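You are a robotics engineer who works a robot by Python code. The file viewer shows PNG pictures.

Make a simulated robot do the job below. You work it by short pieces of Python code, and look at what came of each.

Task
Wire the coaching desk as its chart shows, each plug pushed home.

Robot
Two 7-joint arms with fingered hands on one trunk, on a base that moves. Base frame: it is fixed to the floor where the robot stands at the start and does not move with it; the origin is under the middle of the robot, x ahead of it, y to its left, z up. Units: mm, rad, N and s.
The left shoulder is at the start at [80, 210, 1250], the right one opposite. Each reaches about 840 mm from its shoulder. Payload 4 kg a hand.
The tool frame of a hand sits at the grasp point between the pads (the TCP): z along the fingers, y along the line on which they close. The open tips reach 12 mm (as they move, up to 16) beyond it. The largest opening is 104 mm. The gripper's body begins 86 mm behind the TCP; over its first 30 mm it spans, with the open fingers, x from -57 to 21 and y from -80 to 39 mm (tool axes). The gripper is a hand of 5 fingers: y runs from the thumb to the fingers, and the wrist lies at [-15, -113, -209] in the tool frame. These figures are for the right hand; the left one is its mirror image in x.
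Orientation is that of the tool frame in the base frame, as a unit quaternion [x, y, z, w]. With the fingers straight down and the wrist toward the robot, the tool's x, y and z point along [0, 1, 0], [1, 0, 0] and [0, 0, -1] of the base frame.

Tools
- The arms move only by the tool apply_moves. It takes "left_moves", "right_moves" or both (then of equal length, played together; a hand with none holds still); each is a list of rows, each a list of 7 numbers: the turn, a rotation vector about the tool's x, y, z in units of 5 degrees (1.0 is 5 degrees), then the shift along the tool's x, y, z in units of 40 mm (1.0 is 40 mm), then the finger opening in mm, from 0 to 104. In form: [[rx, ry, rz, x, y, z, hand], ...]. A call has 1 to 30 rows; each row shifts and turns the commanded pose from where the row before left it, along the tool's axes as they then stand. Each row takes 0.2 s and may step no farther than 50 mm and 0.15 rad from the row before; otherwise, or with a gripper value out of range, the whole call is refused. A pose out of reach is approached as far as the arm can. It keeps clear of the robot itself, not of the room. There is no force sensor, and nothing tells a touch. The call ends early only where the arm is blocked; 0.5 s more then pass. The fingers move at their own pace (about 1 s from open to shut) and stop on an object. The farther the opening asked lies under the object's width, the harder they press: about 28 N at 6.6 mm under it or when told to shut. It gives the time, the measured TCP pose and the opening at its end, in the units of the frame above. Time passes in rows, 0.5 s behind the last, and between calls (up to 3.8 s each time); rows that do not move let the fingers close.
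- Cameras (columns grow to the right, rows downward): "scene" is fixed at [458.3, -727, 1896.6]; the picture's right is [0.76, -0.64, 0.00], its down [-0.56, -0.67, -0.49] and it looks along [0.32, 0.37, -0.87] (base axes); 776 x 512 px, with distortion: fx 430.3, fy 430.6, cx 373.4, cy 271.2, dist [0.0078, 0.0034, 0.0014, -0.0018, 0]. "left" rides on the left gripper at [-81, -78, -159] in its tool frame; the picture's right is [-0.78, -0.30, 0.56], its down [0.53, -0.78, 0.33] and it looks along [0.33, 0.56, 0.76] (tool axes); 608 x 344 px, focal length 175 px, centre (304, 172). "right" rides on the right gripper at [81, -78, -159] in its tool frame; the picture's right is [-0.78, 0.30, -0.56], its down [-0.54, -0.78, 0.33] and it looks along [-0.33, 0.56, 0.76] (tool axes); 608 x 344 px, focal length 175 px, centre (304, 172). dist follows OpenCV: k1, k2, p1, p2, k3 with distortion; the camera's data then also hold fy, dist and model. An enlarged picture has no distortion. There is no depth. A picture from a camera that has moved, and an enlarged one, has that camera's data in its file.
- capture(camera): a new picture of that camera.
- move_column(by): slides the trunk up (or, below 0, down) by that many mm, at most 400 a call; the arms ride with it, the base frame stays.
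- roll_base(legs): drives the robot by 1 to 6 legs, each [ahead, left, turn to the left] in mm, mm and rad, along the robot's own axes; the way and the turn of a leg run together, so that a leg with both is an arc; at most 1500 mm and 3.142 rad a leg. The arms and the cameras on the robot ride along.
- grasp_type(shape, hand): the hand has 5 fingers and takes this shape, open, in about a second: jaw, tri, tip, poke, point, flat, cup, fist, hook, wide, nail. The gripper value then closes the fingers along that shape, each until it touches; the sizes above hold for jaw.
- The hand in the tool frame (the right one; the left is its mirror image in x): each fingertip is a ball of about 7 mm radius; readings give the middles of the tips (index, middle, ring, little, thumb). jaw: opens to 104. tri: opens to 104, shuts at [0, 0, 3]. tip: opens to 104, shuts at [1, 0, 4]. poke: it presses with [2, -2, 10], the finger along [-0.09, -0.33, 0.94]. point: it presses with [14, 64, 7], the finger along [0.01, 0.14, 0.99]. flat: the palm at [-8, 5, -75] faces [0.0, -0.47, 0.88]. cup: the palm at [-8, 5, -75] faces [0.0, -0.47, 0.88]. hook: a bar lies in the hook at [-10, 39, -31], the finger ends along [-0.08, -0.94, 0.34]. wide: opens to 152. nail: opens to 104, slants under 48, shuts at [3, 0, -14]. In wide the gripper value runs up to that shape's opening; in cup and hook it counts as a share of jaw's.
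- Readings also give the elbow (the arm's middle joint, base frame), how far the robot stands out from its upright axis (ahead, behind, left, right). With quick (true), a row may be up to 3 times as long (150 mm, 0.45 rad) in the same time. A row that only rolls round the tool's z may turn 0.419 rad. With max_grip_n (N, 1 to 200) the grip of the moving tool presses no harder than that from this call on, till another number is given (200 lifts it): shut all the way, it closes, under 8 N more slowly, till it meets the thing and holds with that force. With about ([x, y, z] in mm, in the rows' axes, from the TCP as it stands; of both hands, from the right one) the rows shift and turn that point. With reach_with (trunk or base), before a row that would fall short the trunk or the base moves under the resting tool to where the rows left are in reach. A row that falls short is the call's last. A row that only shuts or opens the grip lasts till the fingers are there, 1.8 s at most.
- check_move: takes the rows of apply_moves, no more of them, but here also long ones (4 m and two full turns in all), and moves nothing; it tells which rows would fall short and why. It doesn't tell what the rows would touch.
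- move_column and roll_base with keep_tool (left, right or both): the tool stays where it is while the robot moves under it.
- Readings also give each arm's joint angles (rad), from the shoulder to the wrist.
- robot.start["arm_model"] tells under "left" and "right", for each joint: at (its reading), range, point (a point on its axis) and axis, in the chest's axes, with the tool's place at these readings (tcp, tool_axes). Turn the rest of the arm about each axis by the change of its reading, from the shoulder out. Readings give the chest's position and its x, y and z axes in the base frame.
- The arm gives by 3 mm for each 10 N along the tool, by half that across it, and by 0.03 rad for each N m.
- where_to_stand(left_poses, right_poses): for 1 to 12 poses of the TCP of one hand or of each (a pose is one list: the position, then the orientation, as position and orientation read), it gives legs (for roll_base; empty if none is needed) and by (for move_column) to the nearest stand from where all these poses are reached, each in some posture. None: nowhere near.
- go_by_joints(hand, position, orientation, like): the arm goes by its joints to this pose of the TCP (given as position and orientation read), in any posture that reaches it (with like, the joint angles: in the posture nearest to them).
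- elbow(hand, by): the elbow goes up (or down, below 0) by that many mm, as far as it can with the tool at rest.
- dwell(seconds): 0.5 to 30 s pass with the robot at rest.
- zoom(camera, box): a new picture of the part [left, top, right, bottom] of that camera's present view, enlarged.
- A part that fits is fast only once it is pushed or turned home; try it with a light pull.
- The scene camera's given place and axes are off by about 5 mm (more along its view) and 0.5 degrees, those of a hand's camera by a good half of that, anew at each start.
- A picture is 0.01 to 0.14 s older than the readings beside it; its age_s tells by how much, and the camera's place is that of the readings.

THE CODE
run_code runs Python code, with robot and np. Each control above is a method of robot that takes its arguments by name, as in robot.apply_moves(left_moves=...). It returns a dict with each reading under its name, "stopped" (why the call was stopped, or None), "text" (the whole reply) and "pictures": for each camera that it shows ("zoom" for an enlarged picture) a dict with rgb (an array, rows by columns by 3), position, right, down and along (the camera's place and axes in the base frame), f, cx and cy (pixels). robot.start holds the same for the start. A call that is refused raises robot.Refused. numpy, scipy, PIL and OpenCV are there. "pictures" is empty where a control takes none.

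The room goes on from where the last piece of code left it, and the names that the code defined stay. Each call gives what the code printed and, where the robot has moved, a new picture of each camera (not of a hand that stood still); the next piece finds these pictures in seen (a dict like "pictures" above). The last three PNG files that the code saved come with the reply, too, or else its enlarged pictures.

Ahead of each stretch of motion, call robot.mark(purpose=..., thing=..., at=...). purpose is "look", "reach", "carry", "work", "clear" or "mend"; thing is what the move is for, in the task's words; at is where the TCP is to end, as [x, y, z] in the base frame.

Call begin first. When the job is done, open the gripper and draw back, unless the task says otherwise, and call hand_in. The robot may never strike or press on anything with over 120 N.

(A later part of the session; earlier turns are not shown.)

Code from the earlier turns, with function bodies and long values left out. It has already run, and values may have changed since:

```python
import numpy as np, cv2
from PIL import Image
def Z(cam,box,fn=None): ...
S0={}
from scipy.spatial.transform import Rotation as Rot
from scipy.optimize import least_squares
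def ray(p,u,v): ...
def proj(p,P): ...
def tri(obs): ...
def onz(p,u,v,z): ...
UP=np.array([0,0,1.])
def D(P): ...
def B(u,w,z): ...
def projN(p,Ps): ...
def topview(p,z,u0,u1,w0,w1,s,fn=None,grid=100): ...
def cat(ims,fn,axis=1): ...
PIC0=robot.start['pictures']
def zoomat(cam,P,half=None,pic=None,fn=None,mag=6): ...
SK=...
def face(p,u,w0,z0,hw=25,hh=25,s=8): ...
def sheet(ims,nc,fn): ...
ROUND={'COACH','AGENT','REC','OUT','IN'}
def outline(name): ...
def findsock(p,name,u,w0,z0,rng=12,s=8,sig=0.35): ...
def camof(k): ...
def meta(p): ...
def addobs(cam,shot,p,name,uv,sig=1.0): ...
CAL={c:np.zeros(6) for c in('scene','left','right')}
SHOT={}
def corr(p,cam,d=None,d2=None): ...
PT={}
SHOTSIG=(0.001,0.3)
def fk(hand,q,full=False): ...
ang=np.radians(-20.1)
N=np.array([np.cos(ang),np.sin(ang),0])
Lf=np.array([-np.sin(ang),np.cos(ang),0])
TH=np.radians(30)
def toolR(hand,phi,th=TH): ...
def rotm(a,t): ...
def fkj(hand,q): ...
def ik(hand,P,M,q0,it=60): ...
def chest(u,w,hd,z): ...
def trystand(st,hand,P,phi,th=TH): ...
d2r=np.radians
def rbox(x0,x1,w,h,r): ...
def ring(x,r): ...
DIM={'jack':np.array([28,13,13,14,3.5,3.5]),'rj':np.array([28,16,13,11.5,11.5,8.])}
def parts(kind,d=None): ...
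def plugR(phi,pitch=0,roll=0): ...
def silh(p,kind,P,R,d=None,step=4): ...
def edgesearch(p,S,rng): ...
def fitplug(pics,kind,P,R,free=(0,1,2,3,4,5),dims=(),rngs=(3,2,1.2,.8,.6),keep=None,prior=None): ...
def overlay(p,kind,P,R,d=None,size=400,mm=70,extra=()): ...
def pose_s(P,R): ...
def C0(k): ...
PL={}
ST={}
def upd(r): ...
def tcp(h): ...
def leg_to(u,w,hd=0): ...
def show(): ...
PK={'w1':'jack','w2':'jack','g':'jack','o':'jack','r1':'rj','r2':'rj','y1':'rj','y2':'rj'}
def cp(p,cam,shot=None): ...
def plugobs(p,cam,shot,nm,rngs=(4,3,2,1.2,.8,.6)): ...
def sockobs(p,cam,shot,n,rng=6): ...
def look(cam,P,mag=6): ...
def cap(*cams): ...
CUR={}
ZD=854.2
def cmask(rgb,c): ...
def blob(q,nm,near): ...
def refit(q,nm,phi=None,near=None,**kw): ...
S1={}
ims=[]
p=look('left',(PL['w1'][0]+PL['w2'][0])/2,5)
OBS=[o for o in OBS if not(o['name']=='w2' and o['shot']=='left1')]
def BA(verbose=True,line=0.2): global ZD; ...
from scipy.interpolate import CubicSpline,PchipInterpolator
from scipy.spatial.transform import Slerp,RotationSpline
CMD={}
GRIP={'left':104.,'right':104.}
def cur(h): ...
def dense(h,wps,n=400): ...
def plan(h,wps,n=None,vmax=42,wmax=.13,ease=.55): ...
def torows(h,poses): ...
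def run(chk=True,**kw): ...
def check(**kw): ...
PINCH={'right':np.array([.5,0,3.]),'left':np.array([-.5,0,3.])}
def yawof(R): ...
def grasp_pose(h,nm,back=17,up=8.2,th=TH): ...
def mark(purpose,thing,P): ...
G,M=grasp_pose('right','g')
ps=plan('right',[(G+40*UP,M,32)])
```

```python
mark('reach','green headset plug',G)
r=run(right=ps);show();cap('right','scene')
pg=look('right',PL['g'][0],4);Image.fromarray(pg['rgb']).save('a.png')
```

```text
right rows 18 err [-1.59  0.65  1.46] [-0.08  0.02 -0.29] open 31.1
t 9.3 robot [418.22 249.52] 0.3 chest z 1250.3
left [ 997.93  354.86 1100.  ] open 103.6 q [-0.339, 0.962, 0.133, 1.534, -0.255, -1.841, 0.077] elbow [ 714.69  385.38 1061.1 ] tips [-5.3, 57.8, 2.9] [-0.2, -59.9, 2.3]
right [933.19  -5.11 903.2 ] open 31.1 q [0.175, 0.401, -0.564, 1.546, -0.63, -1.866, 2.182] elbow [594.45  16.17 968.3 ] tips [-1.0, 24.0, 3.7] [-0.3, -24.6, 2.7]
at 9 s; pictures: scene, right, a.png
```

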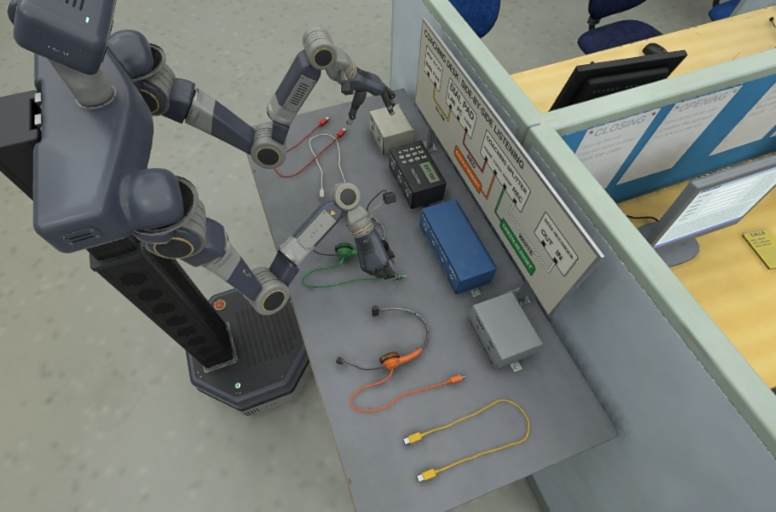

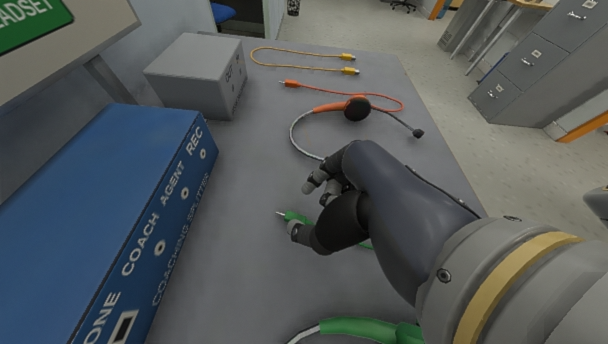

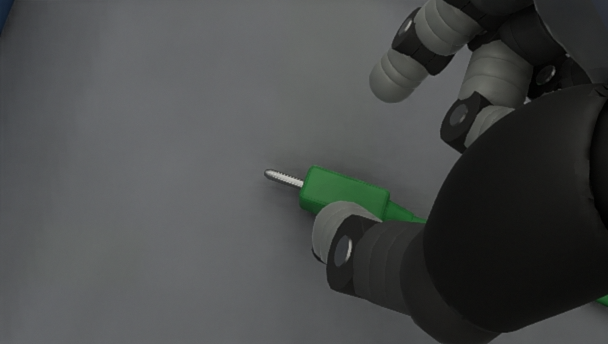

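```python
ims=[]
PT['o']=PL['o'][0]+PL['o'][1]@[-14,0,0]
P,R,d,e=refit(C0('o'),'o',near=np.r_[PT['o'][:2],ZD+6]);PL['o']=(P,R);PT['o']=P+R@[-14,0,0]
ims.append(plugobs(S0['o'],'scene','scene0','o'))
for n in('PHONE','COACH','AGENT','REC','OUT','IN'): ims.append(sockobs(look('right',PT[n],4),'right','right2',n,7))
for nm in('g','o','y1','y2'): ims.append(plugobs(look('right',PL[nm][0]+PL[nm][1]@[-8,0,0]),'right','right2',nm))
sheet(ims,4,'a.png')
ln=BA()
def tips(h):
    p,R=tcp(h);return [p+R@np.array(ST[h+'_fingertips'][i]) for i in(0,4)]
def drawtips(q,h,fn=None):
    im=q['rgb'].copy()
    for T in tips(h):
        uv=projN(q,T);sc=q['f']/((T-q['position'])@q['along']);cv2.circle(im,tuple(np.round(uv*16).astype(int)),int(7*sc*16),(0,255,255),1,cv2.LINE_AA,4)
    if fn: Image.fromarray(im).save(fn)
    return im
drawtips(cp(pg,'right'),'right','b.png')
drawtips(cp(look('scene',tcp('right')[0]),'scene'),'right','c.png');
```

```text
cost 31.6 line [1068.56   -0.49  890.16  850.38] [0.6  1.56 1.59 1.6 ]
scene [ 0.36 -0.17  0.45] [ 5.15 -1.97 -2.91] sd [0.08 0.1  0.08] [2.13 1.84 2.01]
left [-0.11  0.2  -0.32] [-3.84  0.61  1.2 ] sd [0.08 0.07 0.08] [1.39 0.75 1.35]
right [-0.25 -0.12  0.  ] [-1.37 -1.34  1.8 ] sd [0.05 0.07 0.08] [0.69 0.63 1.54]
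left0 [-0.04  0.03 -0.02] [ 0.08  0.03 -0.  ]
left1 [ 0.03 -0.01 -0.  ] [-0.14 -0.02  0.02]
right0 [ 0.04 -0.01 -0.01] [-0.01 -0.12 -0.02]
right1 [-0.07  0.01 -0.01] [-0.02  0.16  0.04]
right2 [ 0.   -0.01  0.03] [ 0.01 -0.06  0.01]
AGENT [1068.61  -15.    890.14] [0.52 0.66 1.59]
AUDIO [1068.41  236.38  890.19] [0.73 0.78 1.59]
COACH [1068.57   43.08  890.15] [0.56 0.67 1.59]
DATA [1068.32  533.84  890.16] [1.15 1.07 1.59]
IN [1068.66 -285.71  890.16] [0.59 0.76 1.59]
LAN [1068.37  352.52  890.16] [0.88 0.88 1.59]
OUT [1068.65 -227.47  890.15] [0.55 0.72 1.59]
PC [1068.39  294.42  890.17] [0.8  0.83 1.59]
PHONE [1068.52  101.21  890.17] [0.6  0.69 1.59]
REC [1068.64  -73.17  890.15] [0.51 0.66 1.59]
VOICE [1068.34  475.73  890.15] [1.06 1.01 1.59]
g [940.24  -5.05 856.64] [0.48 0.6  1.6 ]
o [ 968.91 -320.46  856.39] [0.59 0.74 1.61]
r1 [929.87 655.68 856.61] [1.31 1.31 1.65]
r2 [968.78 580.66 856.58] [1.21 1.19 1.65]
w1 [908.13 337.6  856.38] [0.82 0.84 1.6 ]
w2 [830.95 349.6  856.28] [0.86 0.86 1.61]
y1 [ 823.12 -409.11  856.57] [0.67 0.77 1.62]
y2 [ 822.3  -489.21  856.57] [0.77 0.86 1.63]
big [('right2', 'g', [-1.5, 8.9])]
at 9 s; pictures: a.png, b.png, c.png
```

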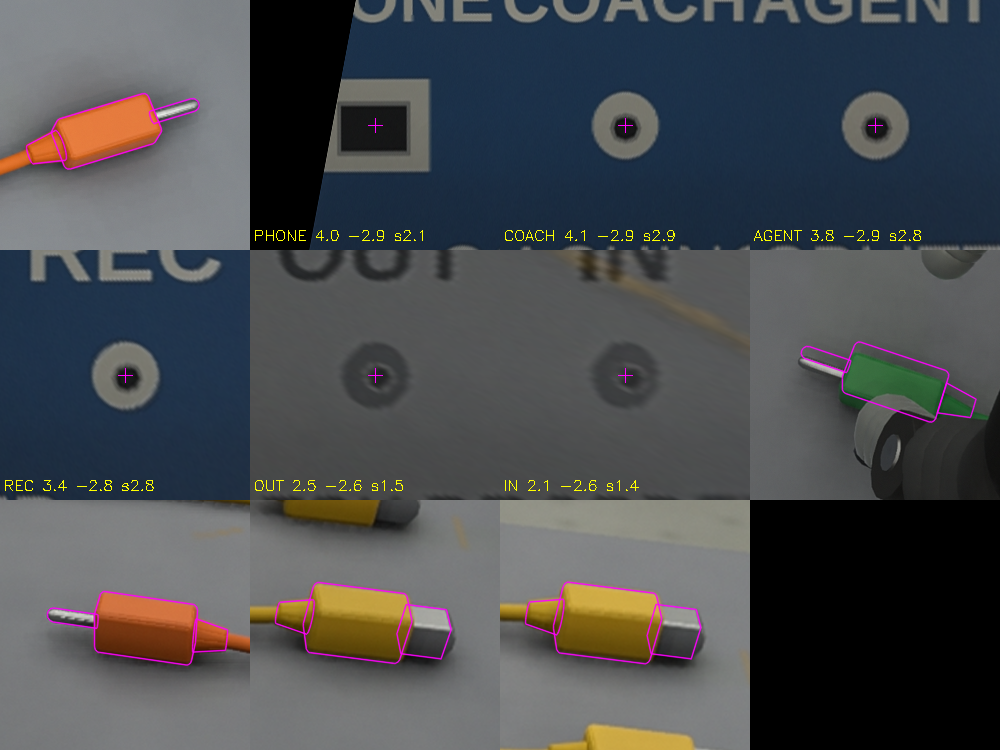

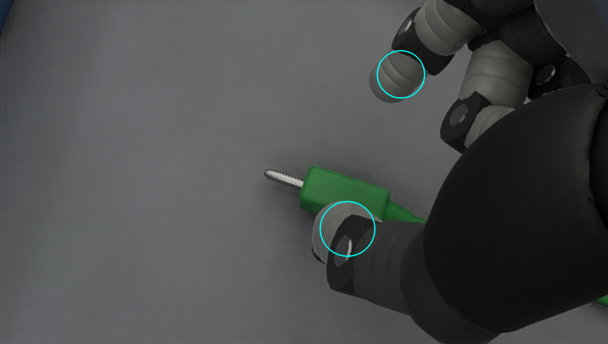

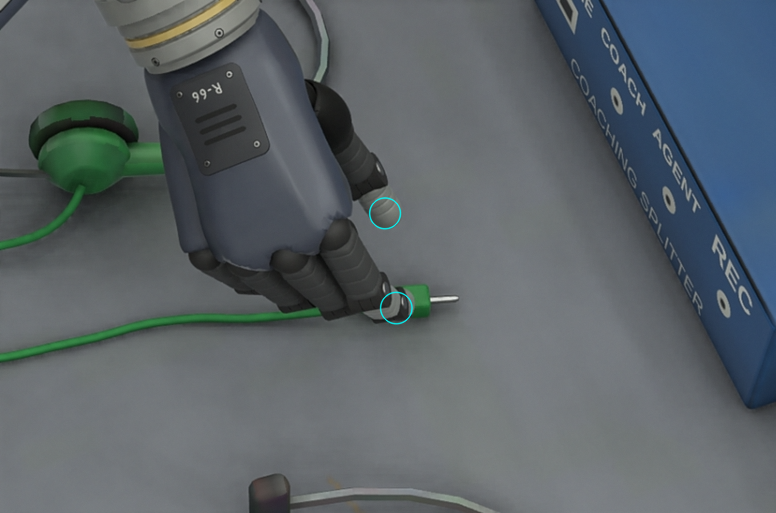

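```python
def drop(shot,name):
    global OBS
    OBS=[o for o in OBS if not(o['name']==name and o['shot']==shot)]
def syncPL():
    for nm in PL:
        if nm in PT: PL[nm]=(PT[nm]+PL[nm][1]@[14,0,0],PL[nm][1])
drop('right2','g');ln=BA(False);syncPL()
pg6=look('right',PL['g'][0]+PL['g'][1]@[-8,0,0])
im=plugobs(pg6,'right','right2','g',rngs=(1.5,1.2,.8,.6))
ln=BA(False);syncPL();print(CAL['right'],D(PT['g']),D(PT['AGENT']))
pics=[cp(pg6,'right','right2'),C0('g')]
P,R,d,e=fitplug(pics,'jack',*PL['g'],free=(0,1,2,5),rngs=(1,.8,.6));print(pose_s(P,R),e)
sheet([overlay(p,'jack',P,R,size=500) for p in pics],2,'a.png')
```

```text
cost 13.3 line [1068.83   -0.05  889.92  850.07] [0.6  1.57 1.6  1.62]
big []
cost 13.4 line [1068.85   -0.08  889.89  850.05] [0.6  1.55 1.6  1.62]
big []
[-0.   -0.   -0.   -1.41 -1.63  1.68] [940.69  -4.77 856.01] [1068.87  -15.04  889.89]
uwz [954.18  -8.49 855.79] yaw -15.5 pitch -0.0 roll 0.0 0.06
at 9 s; pictures: a.png
```

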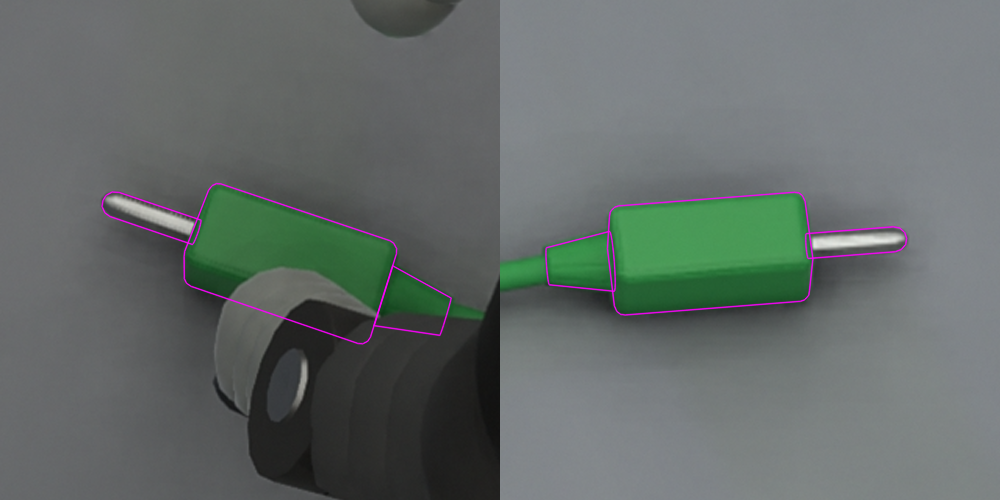

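```python
old=CUR['left'];cap('left')
print(D(old['position']),D(CUR['left']['position']))
for h in('left','right'):
    p,R=tcp(h);print(h,R.T@(CUR[h]['position']-p),R.T@CUR[h]['along']*100)
p=look('left',(PL['r1'][0]+PL['r2'][0])/2)
for nm in('r1','r2'):
    for q in (cp(S1['Lr'],'left'),cp(p,'left')):
        P,R,d,e=fitplug([q],'rj',*PL[nm],free=(0,1),rngs=(3,2,1.2,.8,.6));print(nm,D(P),projN(q,P))
print(ST['chest position'],ST['chest axes'])
```

```text
[ 923.01  272.39 1259.2 ] [ 922.18  273.47 1260.3 ]
left [ -80.08  -77.32 -160.2 ] [33.17 55.79 76.07]
right [  81.67  -79.8  -159.32] [-33.33  55.59  76.14]
r1 [941.95 663.85 856.28] [251.85 247.33]
r1 [942.29 664.04 856.28] [248.73 250.11]
r2 [980.16 589.59 856.25] [359.62  93.57]
r2 [980.47 589.77 856.25] [358.32  94.18]
[479.4, 93.0, 1250.3] [[0.9418, -0.3361, -0.0027], [0.3361, 0.9418, 0.0003], [0.0025, -0.0012, 1.0]]
at 9 s; pictures: 082_zoom.png
```

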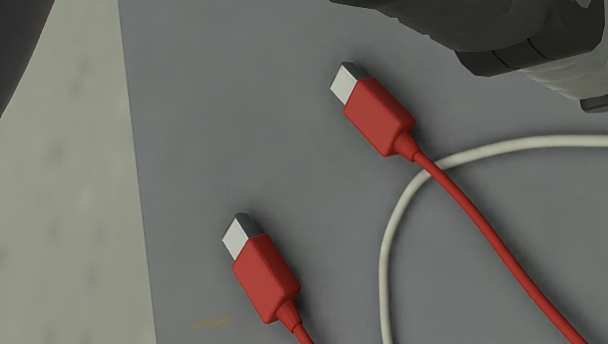

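```python
def camR(p):
    M=np.stack([p['right'],p['down'],p['along']],1);U,_,Vt=np.linalg.svd(M);return U@Vt
MOUNT={};OFF={'right':np.array([81,-78,-159.]),'left':np.array([-81,-78,-159.])}
for h in('left','right'):
    R0=Rot.from_quat(robot.start[h+'_orientation']).as_matrix()
    MOUNT[h]=Rot.from_matrix([R0.T@camR(PIC0[h]),tcp(h)[1].T@camR(CUR[h])]).mean().as_matrix()
    print(R0.T@(PIC0[h]['position']-robot.start[h+'_position']))
def tool(h,p=None):
    p=p or CUR[h];R=camR(p)@MOUNT[h].T;return p['position']-R@OFF[h],R
def resync(h):
    cap(h);p,R=tool(h)
    if h in CMD: print(h,'resync',D(p-CMD[h][0]),np.degrees(Rot.from_matrix(R@CMD[h][1].T).as_rotvec()@np.stack([N,Lf,UP],1)))
    CMD[h]=(p,R)
resync('right')
PL['g']=(P:=PT['g']+plugR(d2r(-15.5))@[14,0,0],plugR(d2r(-15.5)))
G,M=grasp_pose('right','g',up=8.6)
ps=plan('right',[(G,M,24)],n=4)
r=run(right=ps);cap('right','scene');print(D(tool('right')[0]-G))
pg=look('right',G);drawtips(cp(pg,'right'),'right','a.png')
drawtips(cp(look('scene',G),'scene'),'right','b.png');show()
```

```text
[ -81.47  -77.83 -159.41]
[  81.65  -78.95 -159.35]
right resync [-0.46  2.29  2.05] [-0.07 -0.02 -0.22]
right rows 4 err [-1.68 -2.54  0.71] [-0.07 -0.2  -0.11] open 21.9
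[-0.4  -0.59  0.98]
t 10.6 robot [418.22 249.52] 0.3 chest z 1250.3
left [ 997.54  355.04 1100.3 ] open 103.6 q [-0.339, 0.962, 0.133, 1.534, -0.255, -1.84, 0.077] elbow [ 714.69  385.38 1061.1 ] tips [-5.3, 57.8, 2.9] [-0.2, -59.9, 2.3]
right [934.26  -6.   861.7 ] open 21.9 q [0.171, 0.354, -0.559, 1.452, -0.639, -1.758, 2.265] elbow [584.98  19.63 963.1 ] tips [-0.3, 18.2, 3.8] [1.2, -17.6, 1.9]
at 11 s; pictures: scene, right, a.png, b.png
```

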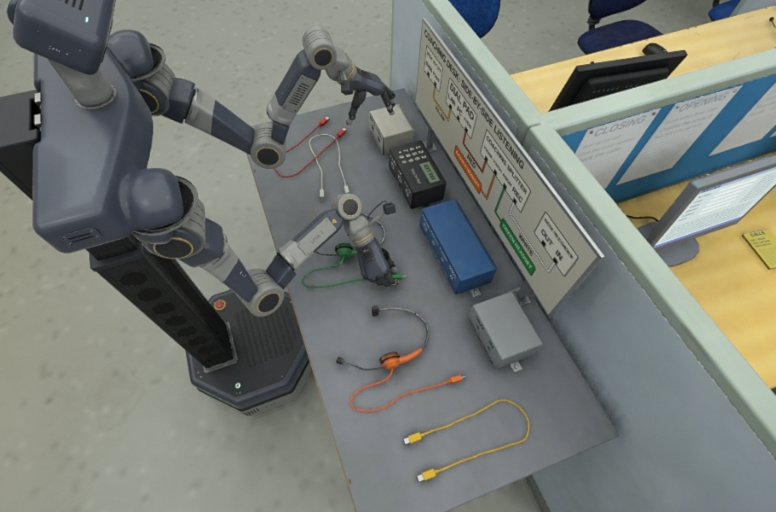

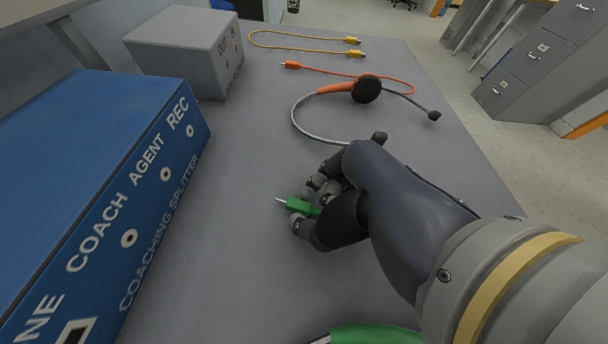

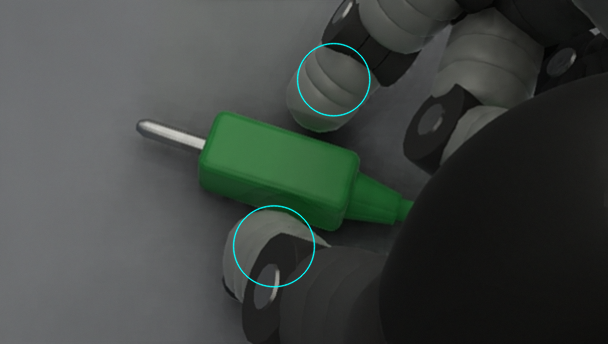

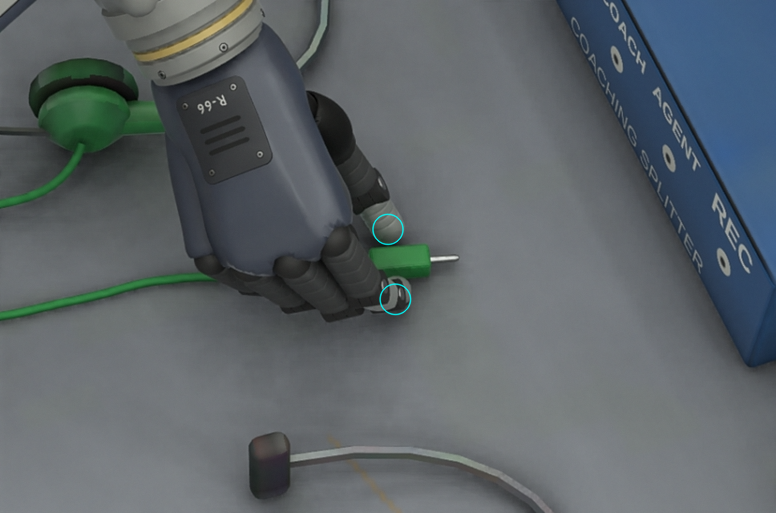

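```python
def tips(h):
    p,R=tool(h);return [p+R@np.array(ST[h+'_fingertips'][i]) for i in(0,4)]
P0,M=CMD['right']
r=run(right=[(P0-0.5*UP,M,17),(P0-0.5*UP,M,11),(P0-0.5*UP,M,4)]);cap('right','scene');print(D(tool('right')[0]-G))
pg=look('right',G);drawtips(cp(pg,'right'),'right','a.png')
psn=look('scene',G);show()
pics=[cp(pg,'right'),cp(psn,'scene')]
P,R,d,e=fitplug(pics,'jack',*PL['g'],rngs=(2.5,2,1.2,.8,.6),keep=lambda i,x:x[0]>-12);print(pose_s(P,R),e)
sheet([overlay(p,'jack',P,R,size=500) for p in pics],2,'b.png')
```

```text
right rows 3 err [-0.42 -1.02 -0.29] [-0.08  0.05 -0.09] open 13.1
[ 1.   -1.36  0.4 ]
t 12.0 robot [418.13 249.49] 0.3 chest z 1250.2
left [ 997.89  354.95 1099.9 ] open 103.6 q [-0.339, 0.962, 0.133, 1.532, -0.255, -1.84, 0.077] elbow [ 714.69  385.38 1061.1 ] tips [-5.3, 57.8, 2.9] [-0.2, -59.9, 2.3]
right [935.52  -4.47 860.2 ] open 13.1 q [0.169, 0.356, -0.559, 1.445, -0.635, -1.756, 2.267] elbow [584.46  19.01 962.5 ] tips [0.3, 9.6, 1.5] [3.2, -10.0, 0.9]
uwz [954.83 -12.54 856.83] yaw -23.8 pitch -7.3 roll 5.6 0.19
at 12 s; pictures: scene, right, a.png, b.png
```

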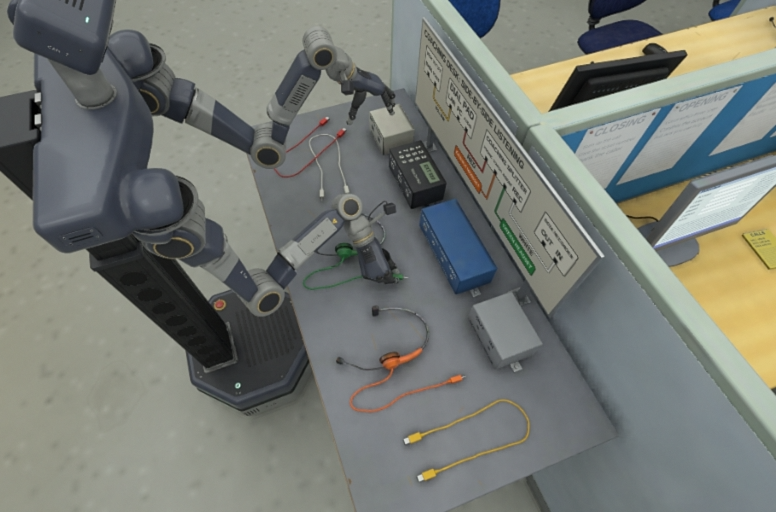

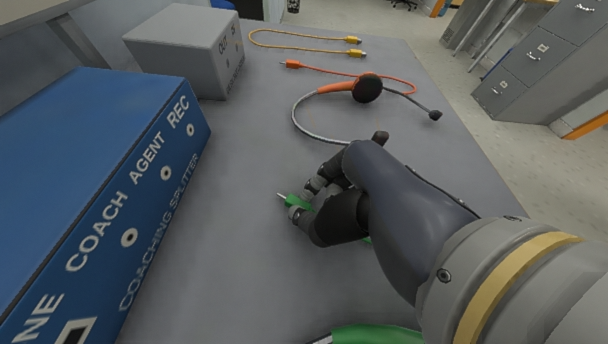

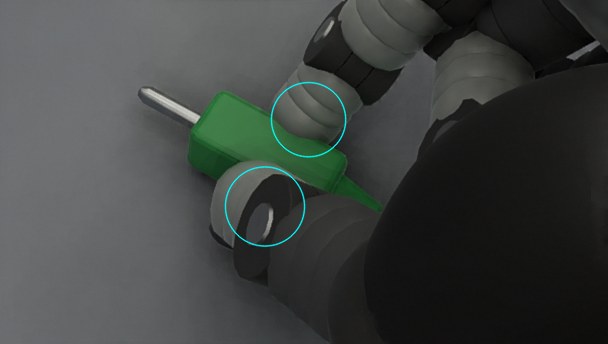

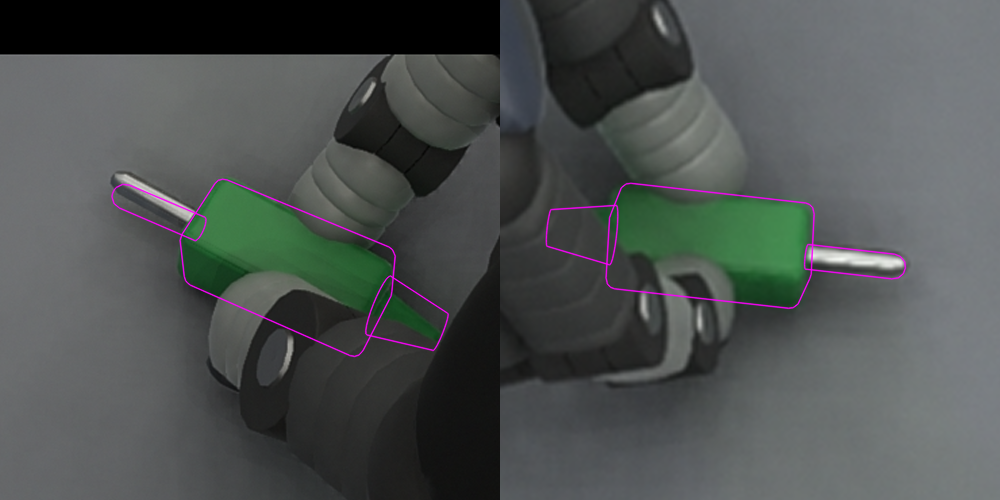

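```python
def bodyscore(p,kind,P,R,col,xmin):
    # colour outside the model is wrong; no colour inside the front part is wrong
    if '_m' not in p or p.get('_mc')!=col: p['_m']=cmask(cv2.GaussianBlur(p['rgb'],(0,0),.8),col);p['_mc']=col
    m=p['_m'];ps=parts(kind);sc=p['f']/((P-p['position'])@p['along'])
    def fill(X):
        im=np.zeros(m.shape,np.uint8);cv2.fillConvexPoly(im,np.round(cv2.convexHull(projN(p,P+X@R.T).astype(np.float32))*16).astype(np.int32),1,cv2.LINE_8,4);return im>0
    L,W,H=DIM[kind][:3];b=fill(ps[0]);bt=fill(ps[2]);ns=fill(ps[1]);fr=fill(rbox(xmin,0,W,H,1.4));near=fill(rbox(-L,12,W+14,H+14,1))
    return ((m&near&~b&~bt).sum()+(fr&~m&~ns).sum())/sc**2
def edgescore(p,kind,P,R,keep):
    sc=p['f']/((P-p['position'])@p['along']);S,_=silh(p,kind,P,R,step=max(2,sc*.7));ps=parts(kind)
    S=[s for s in S if keep(s[0],ps[s[0]][s[1]]*(1-s[3])+ps[s[0]][s[2]]*s[3])]
    e=edgesearch(p,S,max(2.,.4*sc));return len(e)/max(1,len(S))
def multifit(pics,nm,P,R,xmin=-10,n=14,sp=(1.5,7),seed=0,top=1):
    kind=PK[nm];rg=np.random.default_rng(seed);out=[];keep=lambda i,x:x[0]>xmin
    c=P+R@[-15,0,0]
    for k in range(n):
        R0=R@Rot.from_rotvec(d2r(sp[1])*rg.normal(size=3)*(k>0)).as_matrix();P0=c+R0@[15,0,0]+sp[0]*rg.normal(size=3)*(k>0)
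        try:
            P1,R1,d,e=fitplug(pics,kind,P0,R0,rngs=(2.5,1.8,1.2,.8,.6),keep=keep)
            s=sum(bodyscore(p,kind,P1,R1,nm[0],xmin+3) for p in pics)*.02+sum(1-edgescore(p,kind,P1,R1,keep) for p in pics)
            out.append((s,P1,R1,e))
        except Exception as ex: pass
    out.sort(key=lambda o:o[0])
    for o in out[:top+2]: print(round(o[0],2),pose_s(o[1],o[2]),o[3])
    return out[0][1],out[0][2]
import time;t0=time.time()
P,R=multifit(pics,'g',P,R);print(time.time()-t0)
sheet([overlay(p,'jack',P,R,size=600,mm=55) for p in pics],2,'b.png')
print([D(t) for t in tips('right')])
```

```text
0.32 uwz [954.87 -12.98 857.23] yaw -27.3 pitch -3.8 roll 6.6 0.14
0.33 uwz [954.89 -12.97 857.26] yaw -27.2 pitch -3.7 roll 6.4 0.13
0.33 uwz [954.9  -12.98 857.25] yaw -27.2 pitch -3.7 roll 6.6 0.12
16.13880705833435
[array([935.34, -14.34, 860.27]), array([942.73,   3.95, 862.2 ])]
at 12 s; pictures: b.png
```

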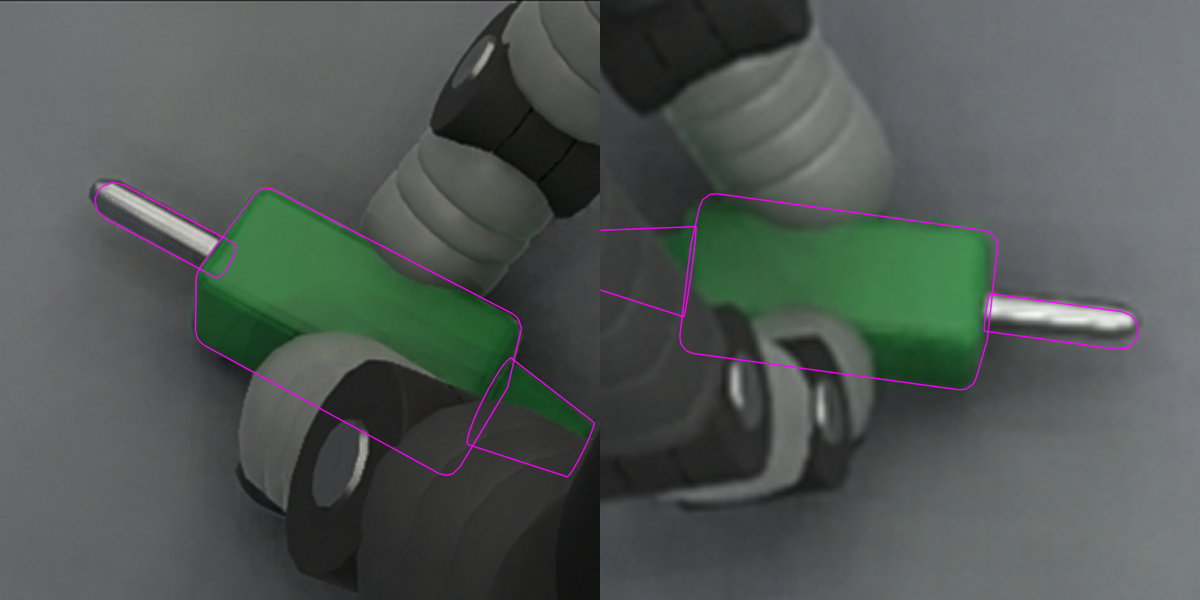

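```python
INH={}
def setinh(h,P,R,p=None):
    t,M=tool(h,p);INH[h]=(M.T@(P-t),M.T@R)
    R0=toolR(h,0);e=Rot.from_matrix(plugR(0).T@R0@INH[h][1]).as_euler('ZYX',degrees=True)
    print('in hand',plugR(0).T@R0@INH[h][0],'yaw %.1f pitch %.1f roll %.1f'%(e[0],-e[1],e[2]))
def held(h,p=None):
    t,M=tool(h,p);return t+M@INH[h][0],M@INH[h][1]
def hand_for(h,P,R):
    M=R@INH[h][1].T;return P-M@INH[h][0],M
def aligned(h,nm,R):
    if PK[nm]=='rj': return plugR(0)
    e=Rot.from_matrix(R).as_euler('ZYX');return plugR(0,0,e[2])
setinh('right',P,R)
Rt=aligned('right','g',R)
T,M=hand_for('right',PT['AGENT']-28*N,Rt)
P0,M0=CMD['right']
ps=plan('right',[(P0+16*UP+4*N,M0,4),(T,M,4)],n=9)
mark('carry','green headset plug',T)
r=run(right=ps);cap('right','scene');print(D(tool('right')[0]-T));show()
def views(h,P):
    return [cp(look(h,P),h),cp(look('scene',P),'scene')]
P,R=held('right');pics=views('right',P+8*N)
P,R=multifit(pics,'g',P,R,n=8,sp=(1,4));setinh('right',P,R)
def sockline(n):
    o=outline(n)[0]
    if n in ROUND: o=np.r_[o,o[:1]]
    else: o=np.array([[10.9,9.1],[-10.9,9.1],[-10.9,-9.1],[10.9,-9.1],[10.9,9.1]])
    return PT[n]+o[:,:1]*Lf+o[:,1:]*UP
sheet([overlay(p,'jack',P,R,size=600,mm=90,extra=[sockline('AGENT'),[PT['AGENT']]]) for p in pics],2,'b.png')
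```

```text
in hand [19.46 -3.04 -4.2 ] yaw -11.8 pitch -3.9 roll 6.7
right rows 9 err [ 0.19 -3.33  0.28] [ 0.04 -0.14  0.31] open 12.5
[ 0.53 -2.47  1.42]
t 14.4 robot [418.22 249.52] 0.3 chest z 1250.6
left [ 997.87  354.73 1100.1 ] open 103.6 q [-0.339, 0.96, 0.133, 1.534, -0.255, -1.84, 0.077] elbow [ 714.69  385.38 1061.1 ] tips [-5.3, 57.8, 2.9] [-0.2, -59.9, 2.3]
right [1021.14  -19.35  893.  ] open 12.5 q [0.372, 0.403, -0.585, 1.475, -0.478, -1.302, 1.808] elbow [590.83  -1.87 967.5 ] tips [1.3, 11.2, 2.7] [2.0, -11.1, 1.8]
0.9 uwz [1040.41  -14.6   892.02] yaw 7.4 pitch 7.7 roll 2.7 0.17
1.0 uwz [1040.45  -14.69  892.18] yaw 6.8 pitch 9.1 roll 2.2 0.16
1.03 uwz [1040.32  -14.78  892.08] yaw 5.5 pitch 8.1 roll 2.6 0.17
in hand [19.12 -0.08 -3.48] yaw -4.7 pitch 3.6 roll 3.1
at 14 s; pictures: scene, right, b.png
```

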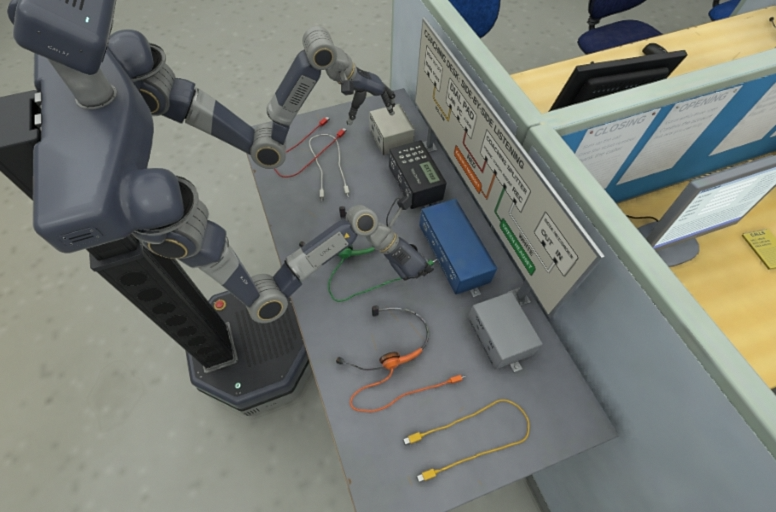

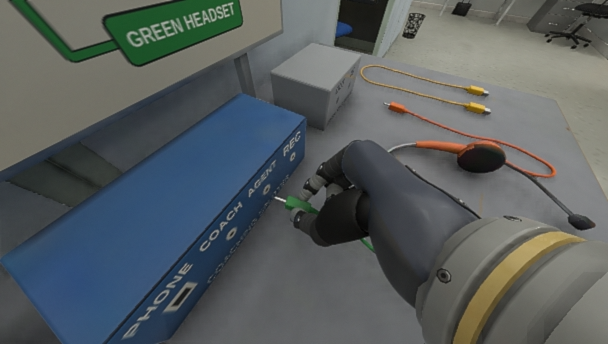

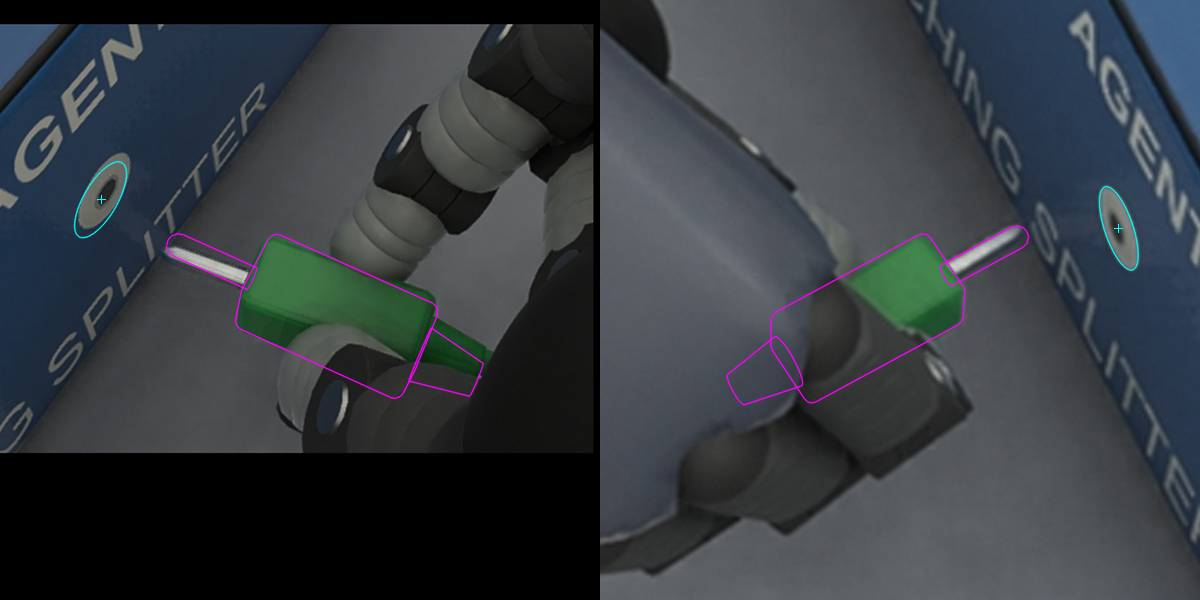

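```python
SHOTSIG=(0.0015,0.5)
NS=[3]
def register(h,socks,plugs=(),fn='a.png',verbose=False,rng=4):
    shot=h+str(NS[0]);NS[0]+=1;ims=[]
    for n in socks: ims.append(sockobs(look(h,PT[n],4),h,shot,n,rng))
    for nm in plugs: ims.append(plugobs(look(h,PL[nm][0]+PL[nm][1]@[-8,0,0]),h,shot,nm,rngs=(2.5,2,1.2,.8,.6)))
    if fn: sheet(ims,min(5,len(ims)),fn)
    BA(verbose);syncPL();print(shot,np.degrees(SHOT[shot][:3]),SHOT[shot][3:]);LS[h]=shot
    return shot
LS={}
for nm in('o','y1','y2','r1','r2','w1','w2'): pass
PL.pop('g');
register('right',['PHONE','COACH','AGENT','REC','OUT','IN'],['o','y1','y2'],verbose=True)
def views(h,P):
    return [cp(look(h,P),h,LS.get(h)),cp(look('scene',P),'scene')]
pics=views('right',P+8*N)
P,R=multifit(pics,'g',P,R,n=8,sp=(1,4));setinh('right',P,R)
sheet([overlay(p,'jack',P,R,size=600,mm=80,extra=[sockline('AGENT'),[PT['AGENT']]]) for p in pics],2,'b.png')
```

```text
cost 14.4 line [1068.82    0.77  889.75  849.89] [0.73 1.75 1.52 1.55]
scene [ 0.36 -0.13  0.51] [ 4.62 -1.43 -3.23] sd [0.08 0.11 0.09] [2.24 1.83 1.99]
left [-0.05  0.18 -0.28] [-3.27  0.43  1.63] sd [0.1  0.09 0.1 ] [1.37 0.93 1.31]
right [-0.31 -0.08  0.06] [-1.47 -1.32  2.07] sd [0.06 0.07 0.09] [0.68 0.66 1.44]
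left0 [-0.06  0.02 -0.03] [0.16 0.05 0.2 ]
left1 [ 0.05  0.01 -0.01] [-0.31 -0.03 -0.11]
right0 [ 0.06 -0.02 -0.02] [-0.09 -0.18 -0.06]
right1 [-0.05  0.02 -0.02] [0.11 0.22 0.13]
right2 [ 0.01 -0.02 -0.02] [ 0.06 -0.69  0.05]
right3 [-0.07  0.    0.07] [-0.15  0.52 -0.02]
AGENT [1068.82  -15.68  889.75] [0.66 0.68 1.53]
AUDIO [1068.96  235.88  889.77] [0.9  0.82 1.53]
COACH [1068.88   42.46  889.73] [0.7  0.69 1.53]
DATA [1069.26  533.45  889.76] [1.37 1.17 1.53]
IN [1068.59 -286.49  889.75] [0.71 0.8  1.53]
LAN [1069.08  352.05  889.75] [1.06 0.94 1.53]
OUT [1068.64 -228.23  889.75] [0.67 0.76 1.53]
PC [1069.02  293.94  889.75] [0.98 0.88 1.53]
PHONE [1068.9   100.71  889.75] [0.75 0.71 1.52]
REC [1068.79  -73.86  889.75] [0.64 0.68 1.52]
VOICE [1069.2   475.32  889.75] [1.27 1.1  1.53]
g [940.71  -5.29 855.85] [0.61 0.63 1.55]
o [ 968.81 -321.16  855.98] [0.7  0.79 1.55]
r1 [930.92 655.53 856.13] [1.53 1.45 1.6 ]
r2 [969.76 580.44 856.1 ] [1.43 1.31 1.6 ]
w1 [908.78 337.32 855.92] [0.99 0.91 1.55]
w2 [831.56 349.37 855.86] [1.02 0.95 1.57]
y1 [ 822.79 -409.66  856.14] [0.79 0.86 1.57]
y2 [ 821.87 -489.79  856.16] [0.89 0.97 1.58]
big []
right3 [-0.07  0.    0.07] [-0.15  0.52 -0.02]
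0.49 uwz [1040.63  -13.91  889.06] yaw 11.8 pitch 2.4 roll 1.0 0.11
0.51 uwz [1040.67  -13.73  889.38] yaw 13.3 pitch 5.0 roll 0.4 0.1
0.52 uwz [1040.69  -13.71  889.41] yaw 13.4 pitch 5.3 roll 0.3 0.1
in hand [19.27  0.59 -6.45] yaw -0.3 pitch -1.6 roll 1.8
at 14 s; pictures: a.png, b.png
```

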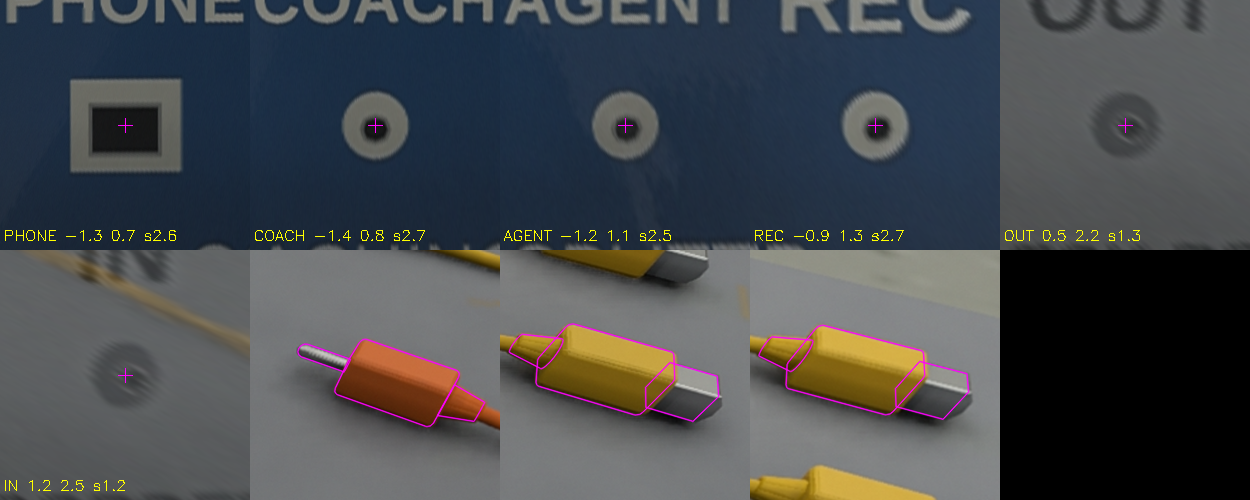

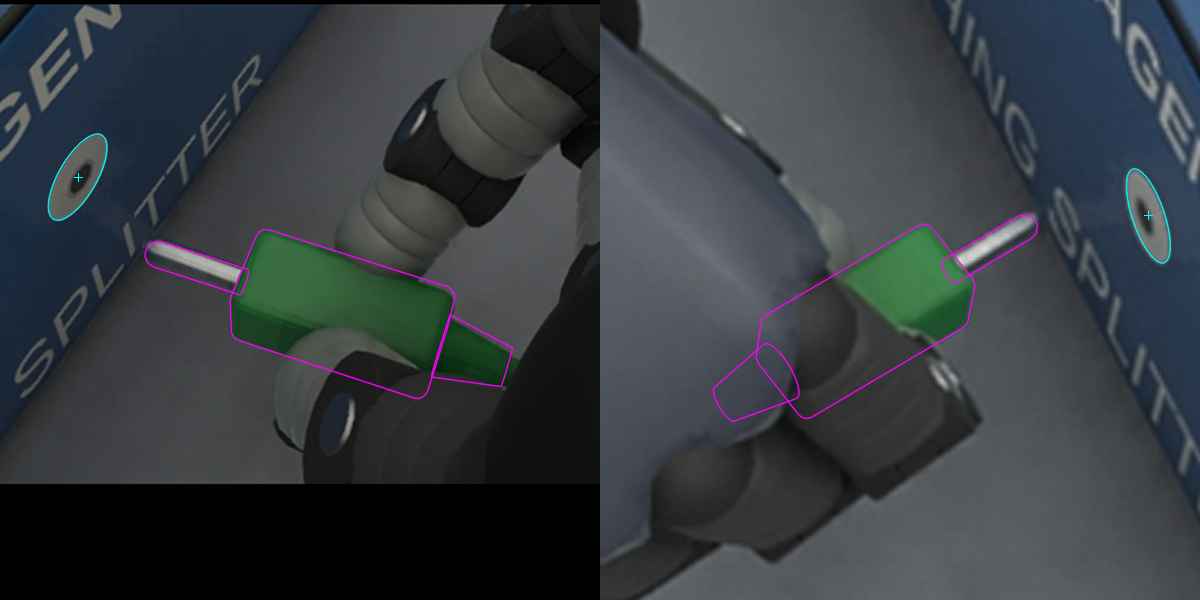

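```python
_es=edgesearch
def edgesearch(p,S,rng):
    e=_es(p,S,rng)
    if p.get('_col') is None: return e
    if p.get('_mc')!=p['_col']: p['_m']=cmask(cv2.GaussianBlur(p['rgb'],(0,0),.8),p['_col']);p['_mc']=p['_col']
    m=p['_m'];out=[];k=p['_sc']
    for s in e:
        if s[0]==0:
            a=np.round(s[4]-s[5]*k*.8).astype(int);b=np.round(s[4]+s[5]*k*.8).astype(int)
            try:
                if not m[a[1],a[0]] or m[b[1],b[0]]: continue
            except IndexError: continue
        if p.get('_occ') is not None and any(np.linalg.norm(s[4]-c)<r for c,r in p['_occ']): continue
        out.append(s)
    return out
def prep(pics,nm,h,P):
    for p in pics:
        p['_col']=nm[0] if nm[0]!='w' else None;p['_sc']=p['f']/((P-p['position'])@p['along'])
        p['_occ']=[(projN(p,t),9.3*p['_sc']) for t in tips(h)] if h else None
    return pics
def finefit(pics,nm,P,R,n=6,sp=(.5,2.5),xmin=-30,dims=()):
    rg=np.random.default_rng(1);out=[];kind=PK[nm]
    for k in range(n):
        R0=R@Rot.from_rotvec(d2r(sp[1])*rg.normal(size=3)*(k>0)).as_matrix();P0=P+sp[0]*rg.normal(size=3)*(k>0)
        P1,R1,d,e=fitplug(pics,kind,P0,R0,rngs=(1.8,1.2,.8,.6,.6),keep=lambda i,x:x[0]>xmin,dims=dims)
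        s=sum(bodyscore(p,kind,P1,R1,nm[0],-7) for p in pics)*.02+sum(1-edgescore(p,kind,P1,R1,lambda i,x:x[0]>xmin) for p in pics)
        out.append((s,P1,R1,e,d))
    out.sort(key=lambda o:o[0])
    for o in out[:4]: print(round(o[0],2),pose_s(o[1],o[2]),o[3],'tip',D(o[1]+o[2][:,0]*DIM[kind][3]),o[4] if dims else '')
    return out[0][1],out[0][2]
prep(pics,'g','right',P)
finefit(pics,'g',P,R,dims=(0,1,2))
P,R=finefit(pics,'g',P,R);setinh('right',P,R)
sheet([overlay(p,'jack',P,R,size=600,mm=55) for p in pics],2,'b.png');print(D(PT['AGENT']))
```

```text
1.26 uwz [1040.68  -13.82  889.2 ] yaw 12.3 pitch 3.9 roll 0.9 0.11 tip [1054.32  -10.84  890.15] [27.7  12.05 11.85 14.    3.5   3.5 ]
1.27 uwz [1040.67  -13.75  889.35] yaw 13.0 pitch 4.9 roll 0.7 0.11 tip [1054.26  -10.61  890.55] [27.76 11.92 12.17 14.    3.5   3.5 ]
1.28 uwz [1040.71  -13.9   888.95] yaw 11.4 pitch 3.1 roll -0.0 0.15 tip [1054.42  -11.14  889.69] [27.52 11.99 12.04 14.    3.5   3.5 ]
1.28 uwz [1040.7   -13.89  888.99] yaw 11.6 pitch 3.2 roll 0.0 0.13 tip [1054.39  -11.07  889.79] [27.5  12.   12.03 14.    3.5   3.5 ]
1.26 uwz [1040.67  -13.89  889.04] yaw 11.7 pitch 2.9 roll 0.4 0.15 tip [1054.36  -11.04  889.76] 
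1.26 uwz [1040.67  -13.89  889.03] yaw 11.7 pitch 2.9 roll 0.3 0.14 tip [1054.36  -11.05  889.75] 
1.27 uwz [1040.69  -13.87  889.06] yaw 11.9 pitch 3.3 roll 0.5 0.12 tip [1054.36  -10.99  889.87] 
1.27 uwz [1040.68  -13.87  889.07] yaw 11.9 pitch 3.3 roll 0.6 0.12 tip [1054.36  -10.99  889.88] 
in hand [19.31  0.6  -6.47] yaw -0.3 pitch -1.1 roll 1.2
[1068.82  -15.68  889.75]
at 14 s; pictures: b.png
```

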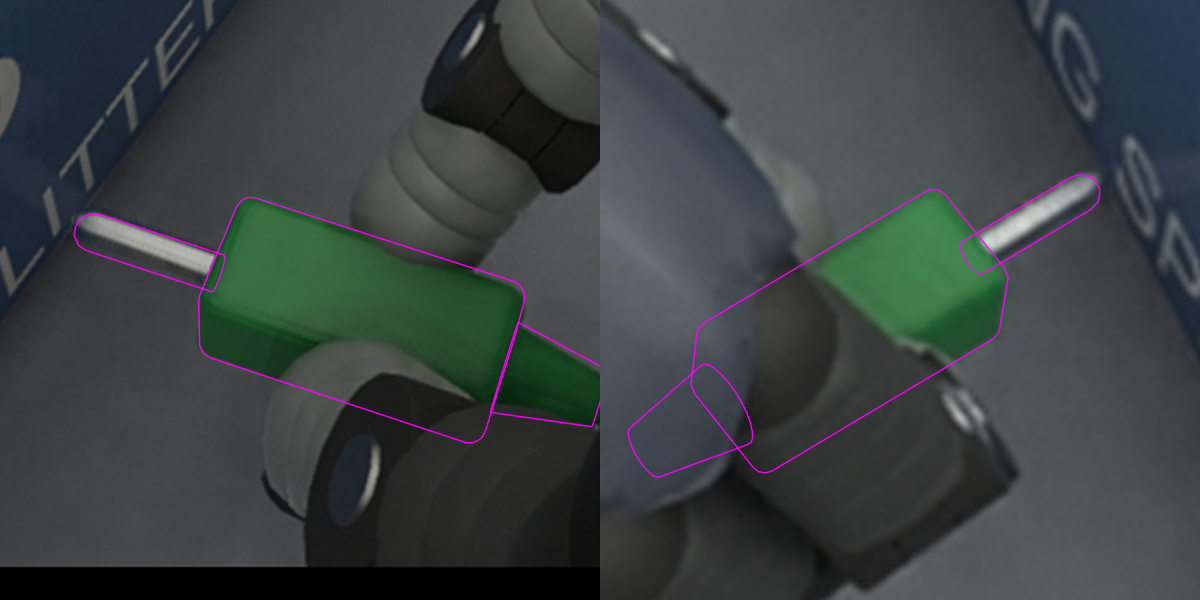

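```python
R=plugR(d2r(12.2),d2r(3.8),d2r(.6));P=B(1040.68,-13.83,889.2);setinh('right',P,R)
resync('right')
T,M=hand_for('right',PT['AGENT']-17*N,plugR(0))
r=run(right=plan('right',[(T,M,4)],n=4));cap('right','scene');print(D(tool('right')[0]-T))
def quickreg(h,socks,fn=None):
    # pose of this one picture from known sockets, calibration held fixed
    shot=h+str(NS[0]);NS[0]+=1;n0=len(OBS);ims=[sockobs(look(h,PT[n],4),h,shot,n,3) for n in socks]
    ob=OBS[n0:];del OBS[n0:]
    def res(d): return np.concatenate([(proj(corr(o['pic'],h,None,d),PT[o['name']])-o['uv'])/o['sig'] for o in ob]+[d/np.array([SHOTSIG[0]]*3+[SHOTSIG[1]]*3)])
    o=least_squares(res,np.zeros(6),x_scale='jac',loss='soft_l1',f_scale=2);SHOT[shot]=o.x;LS[h]=shot
    print(shot,np.degrees(o.x[:3]),o.x[3:],'res',np.abs(o.fun[:-6]).max().round(1))
    if fn: sheet(ims,len(ims),fn)
def measure(h,nm,sock,socks,coarse=False,fn='b.png',mm=60):
    cap(h,'scene')
    if socks: quickreg(h,socks)
    P,R=held(h);pics=prep(views(h,P+2*N),nm,h,P)
    if coarse: P,R=multifit(pics,nm,P,R,n=8,sp=(1,4))
    P,R=finefit(pics,nm,P,R,n=4);setinh(h,P,R)
    print('tip - socket',D(P+R[:,0]*DIM[PK[nm]][3]-PT[sock]),'front - socket',D(P-PT[sock]))
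    sheet([overlay(p,PK[nm],P+R[:,0]*0,R,size=600,mm=mm,extra=[sockline(sock),[PT[sock]]]) for p in pics],2,fn)
    return P,R,pics
P,R,pics=measure('right','g','AGENT',['PHONE','COACH','AGENT','REC'],mm=70)
```

```text
in hand [19.34  0.65 -6.31] yaw 0.2 pitch -0.2 roll 1.4
right resync [ 0.53 -2.47  1.42] [ 0.12 -0.18  0.27]
right rows 4 err [-1.09  0.29 -1.89] [ 0.    0.08 -0.17] open 12.5
[-0.59  0.26 -1.25]
right4 [-0.08 -0.12 -0.04] [-0.48  0.29 -1.34] res 1.3
1.1 uwz [1051.89  -14.8   889.18] yaw -0.6 pitch 0.6 roll 0.8 0.09 tip [1065.89  -14.94  889.34] 
1.1 uwz [1051.9   -14.8   889.19] yaw -0.5 pitch 0.8 roll 0.8 0.09 tip [1065.89  -14.91  889.39] 
1.1 uwz [1051.9   -14.8   889.18] yaw -0.5 pitch 0.8 roll 0.8 0.09 tip [1065.9   -14.91  889.38] 
1.1 uwz [1051.9   -14.8   889.18] yaw -0.5 pitch 0.8 roll 0.9 0.09 tip [1065.89  -14.92  889.37] 
in hand [20.    1.33 -5.64] yaw -0.2 pitch 0.3 roll 2.3
tip - socket [-2.93  0.74 -0.41] front - socket [-16.93   0.88  -0.57]
at 15 s; pictures: scene, right, b.png
```

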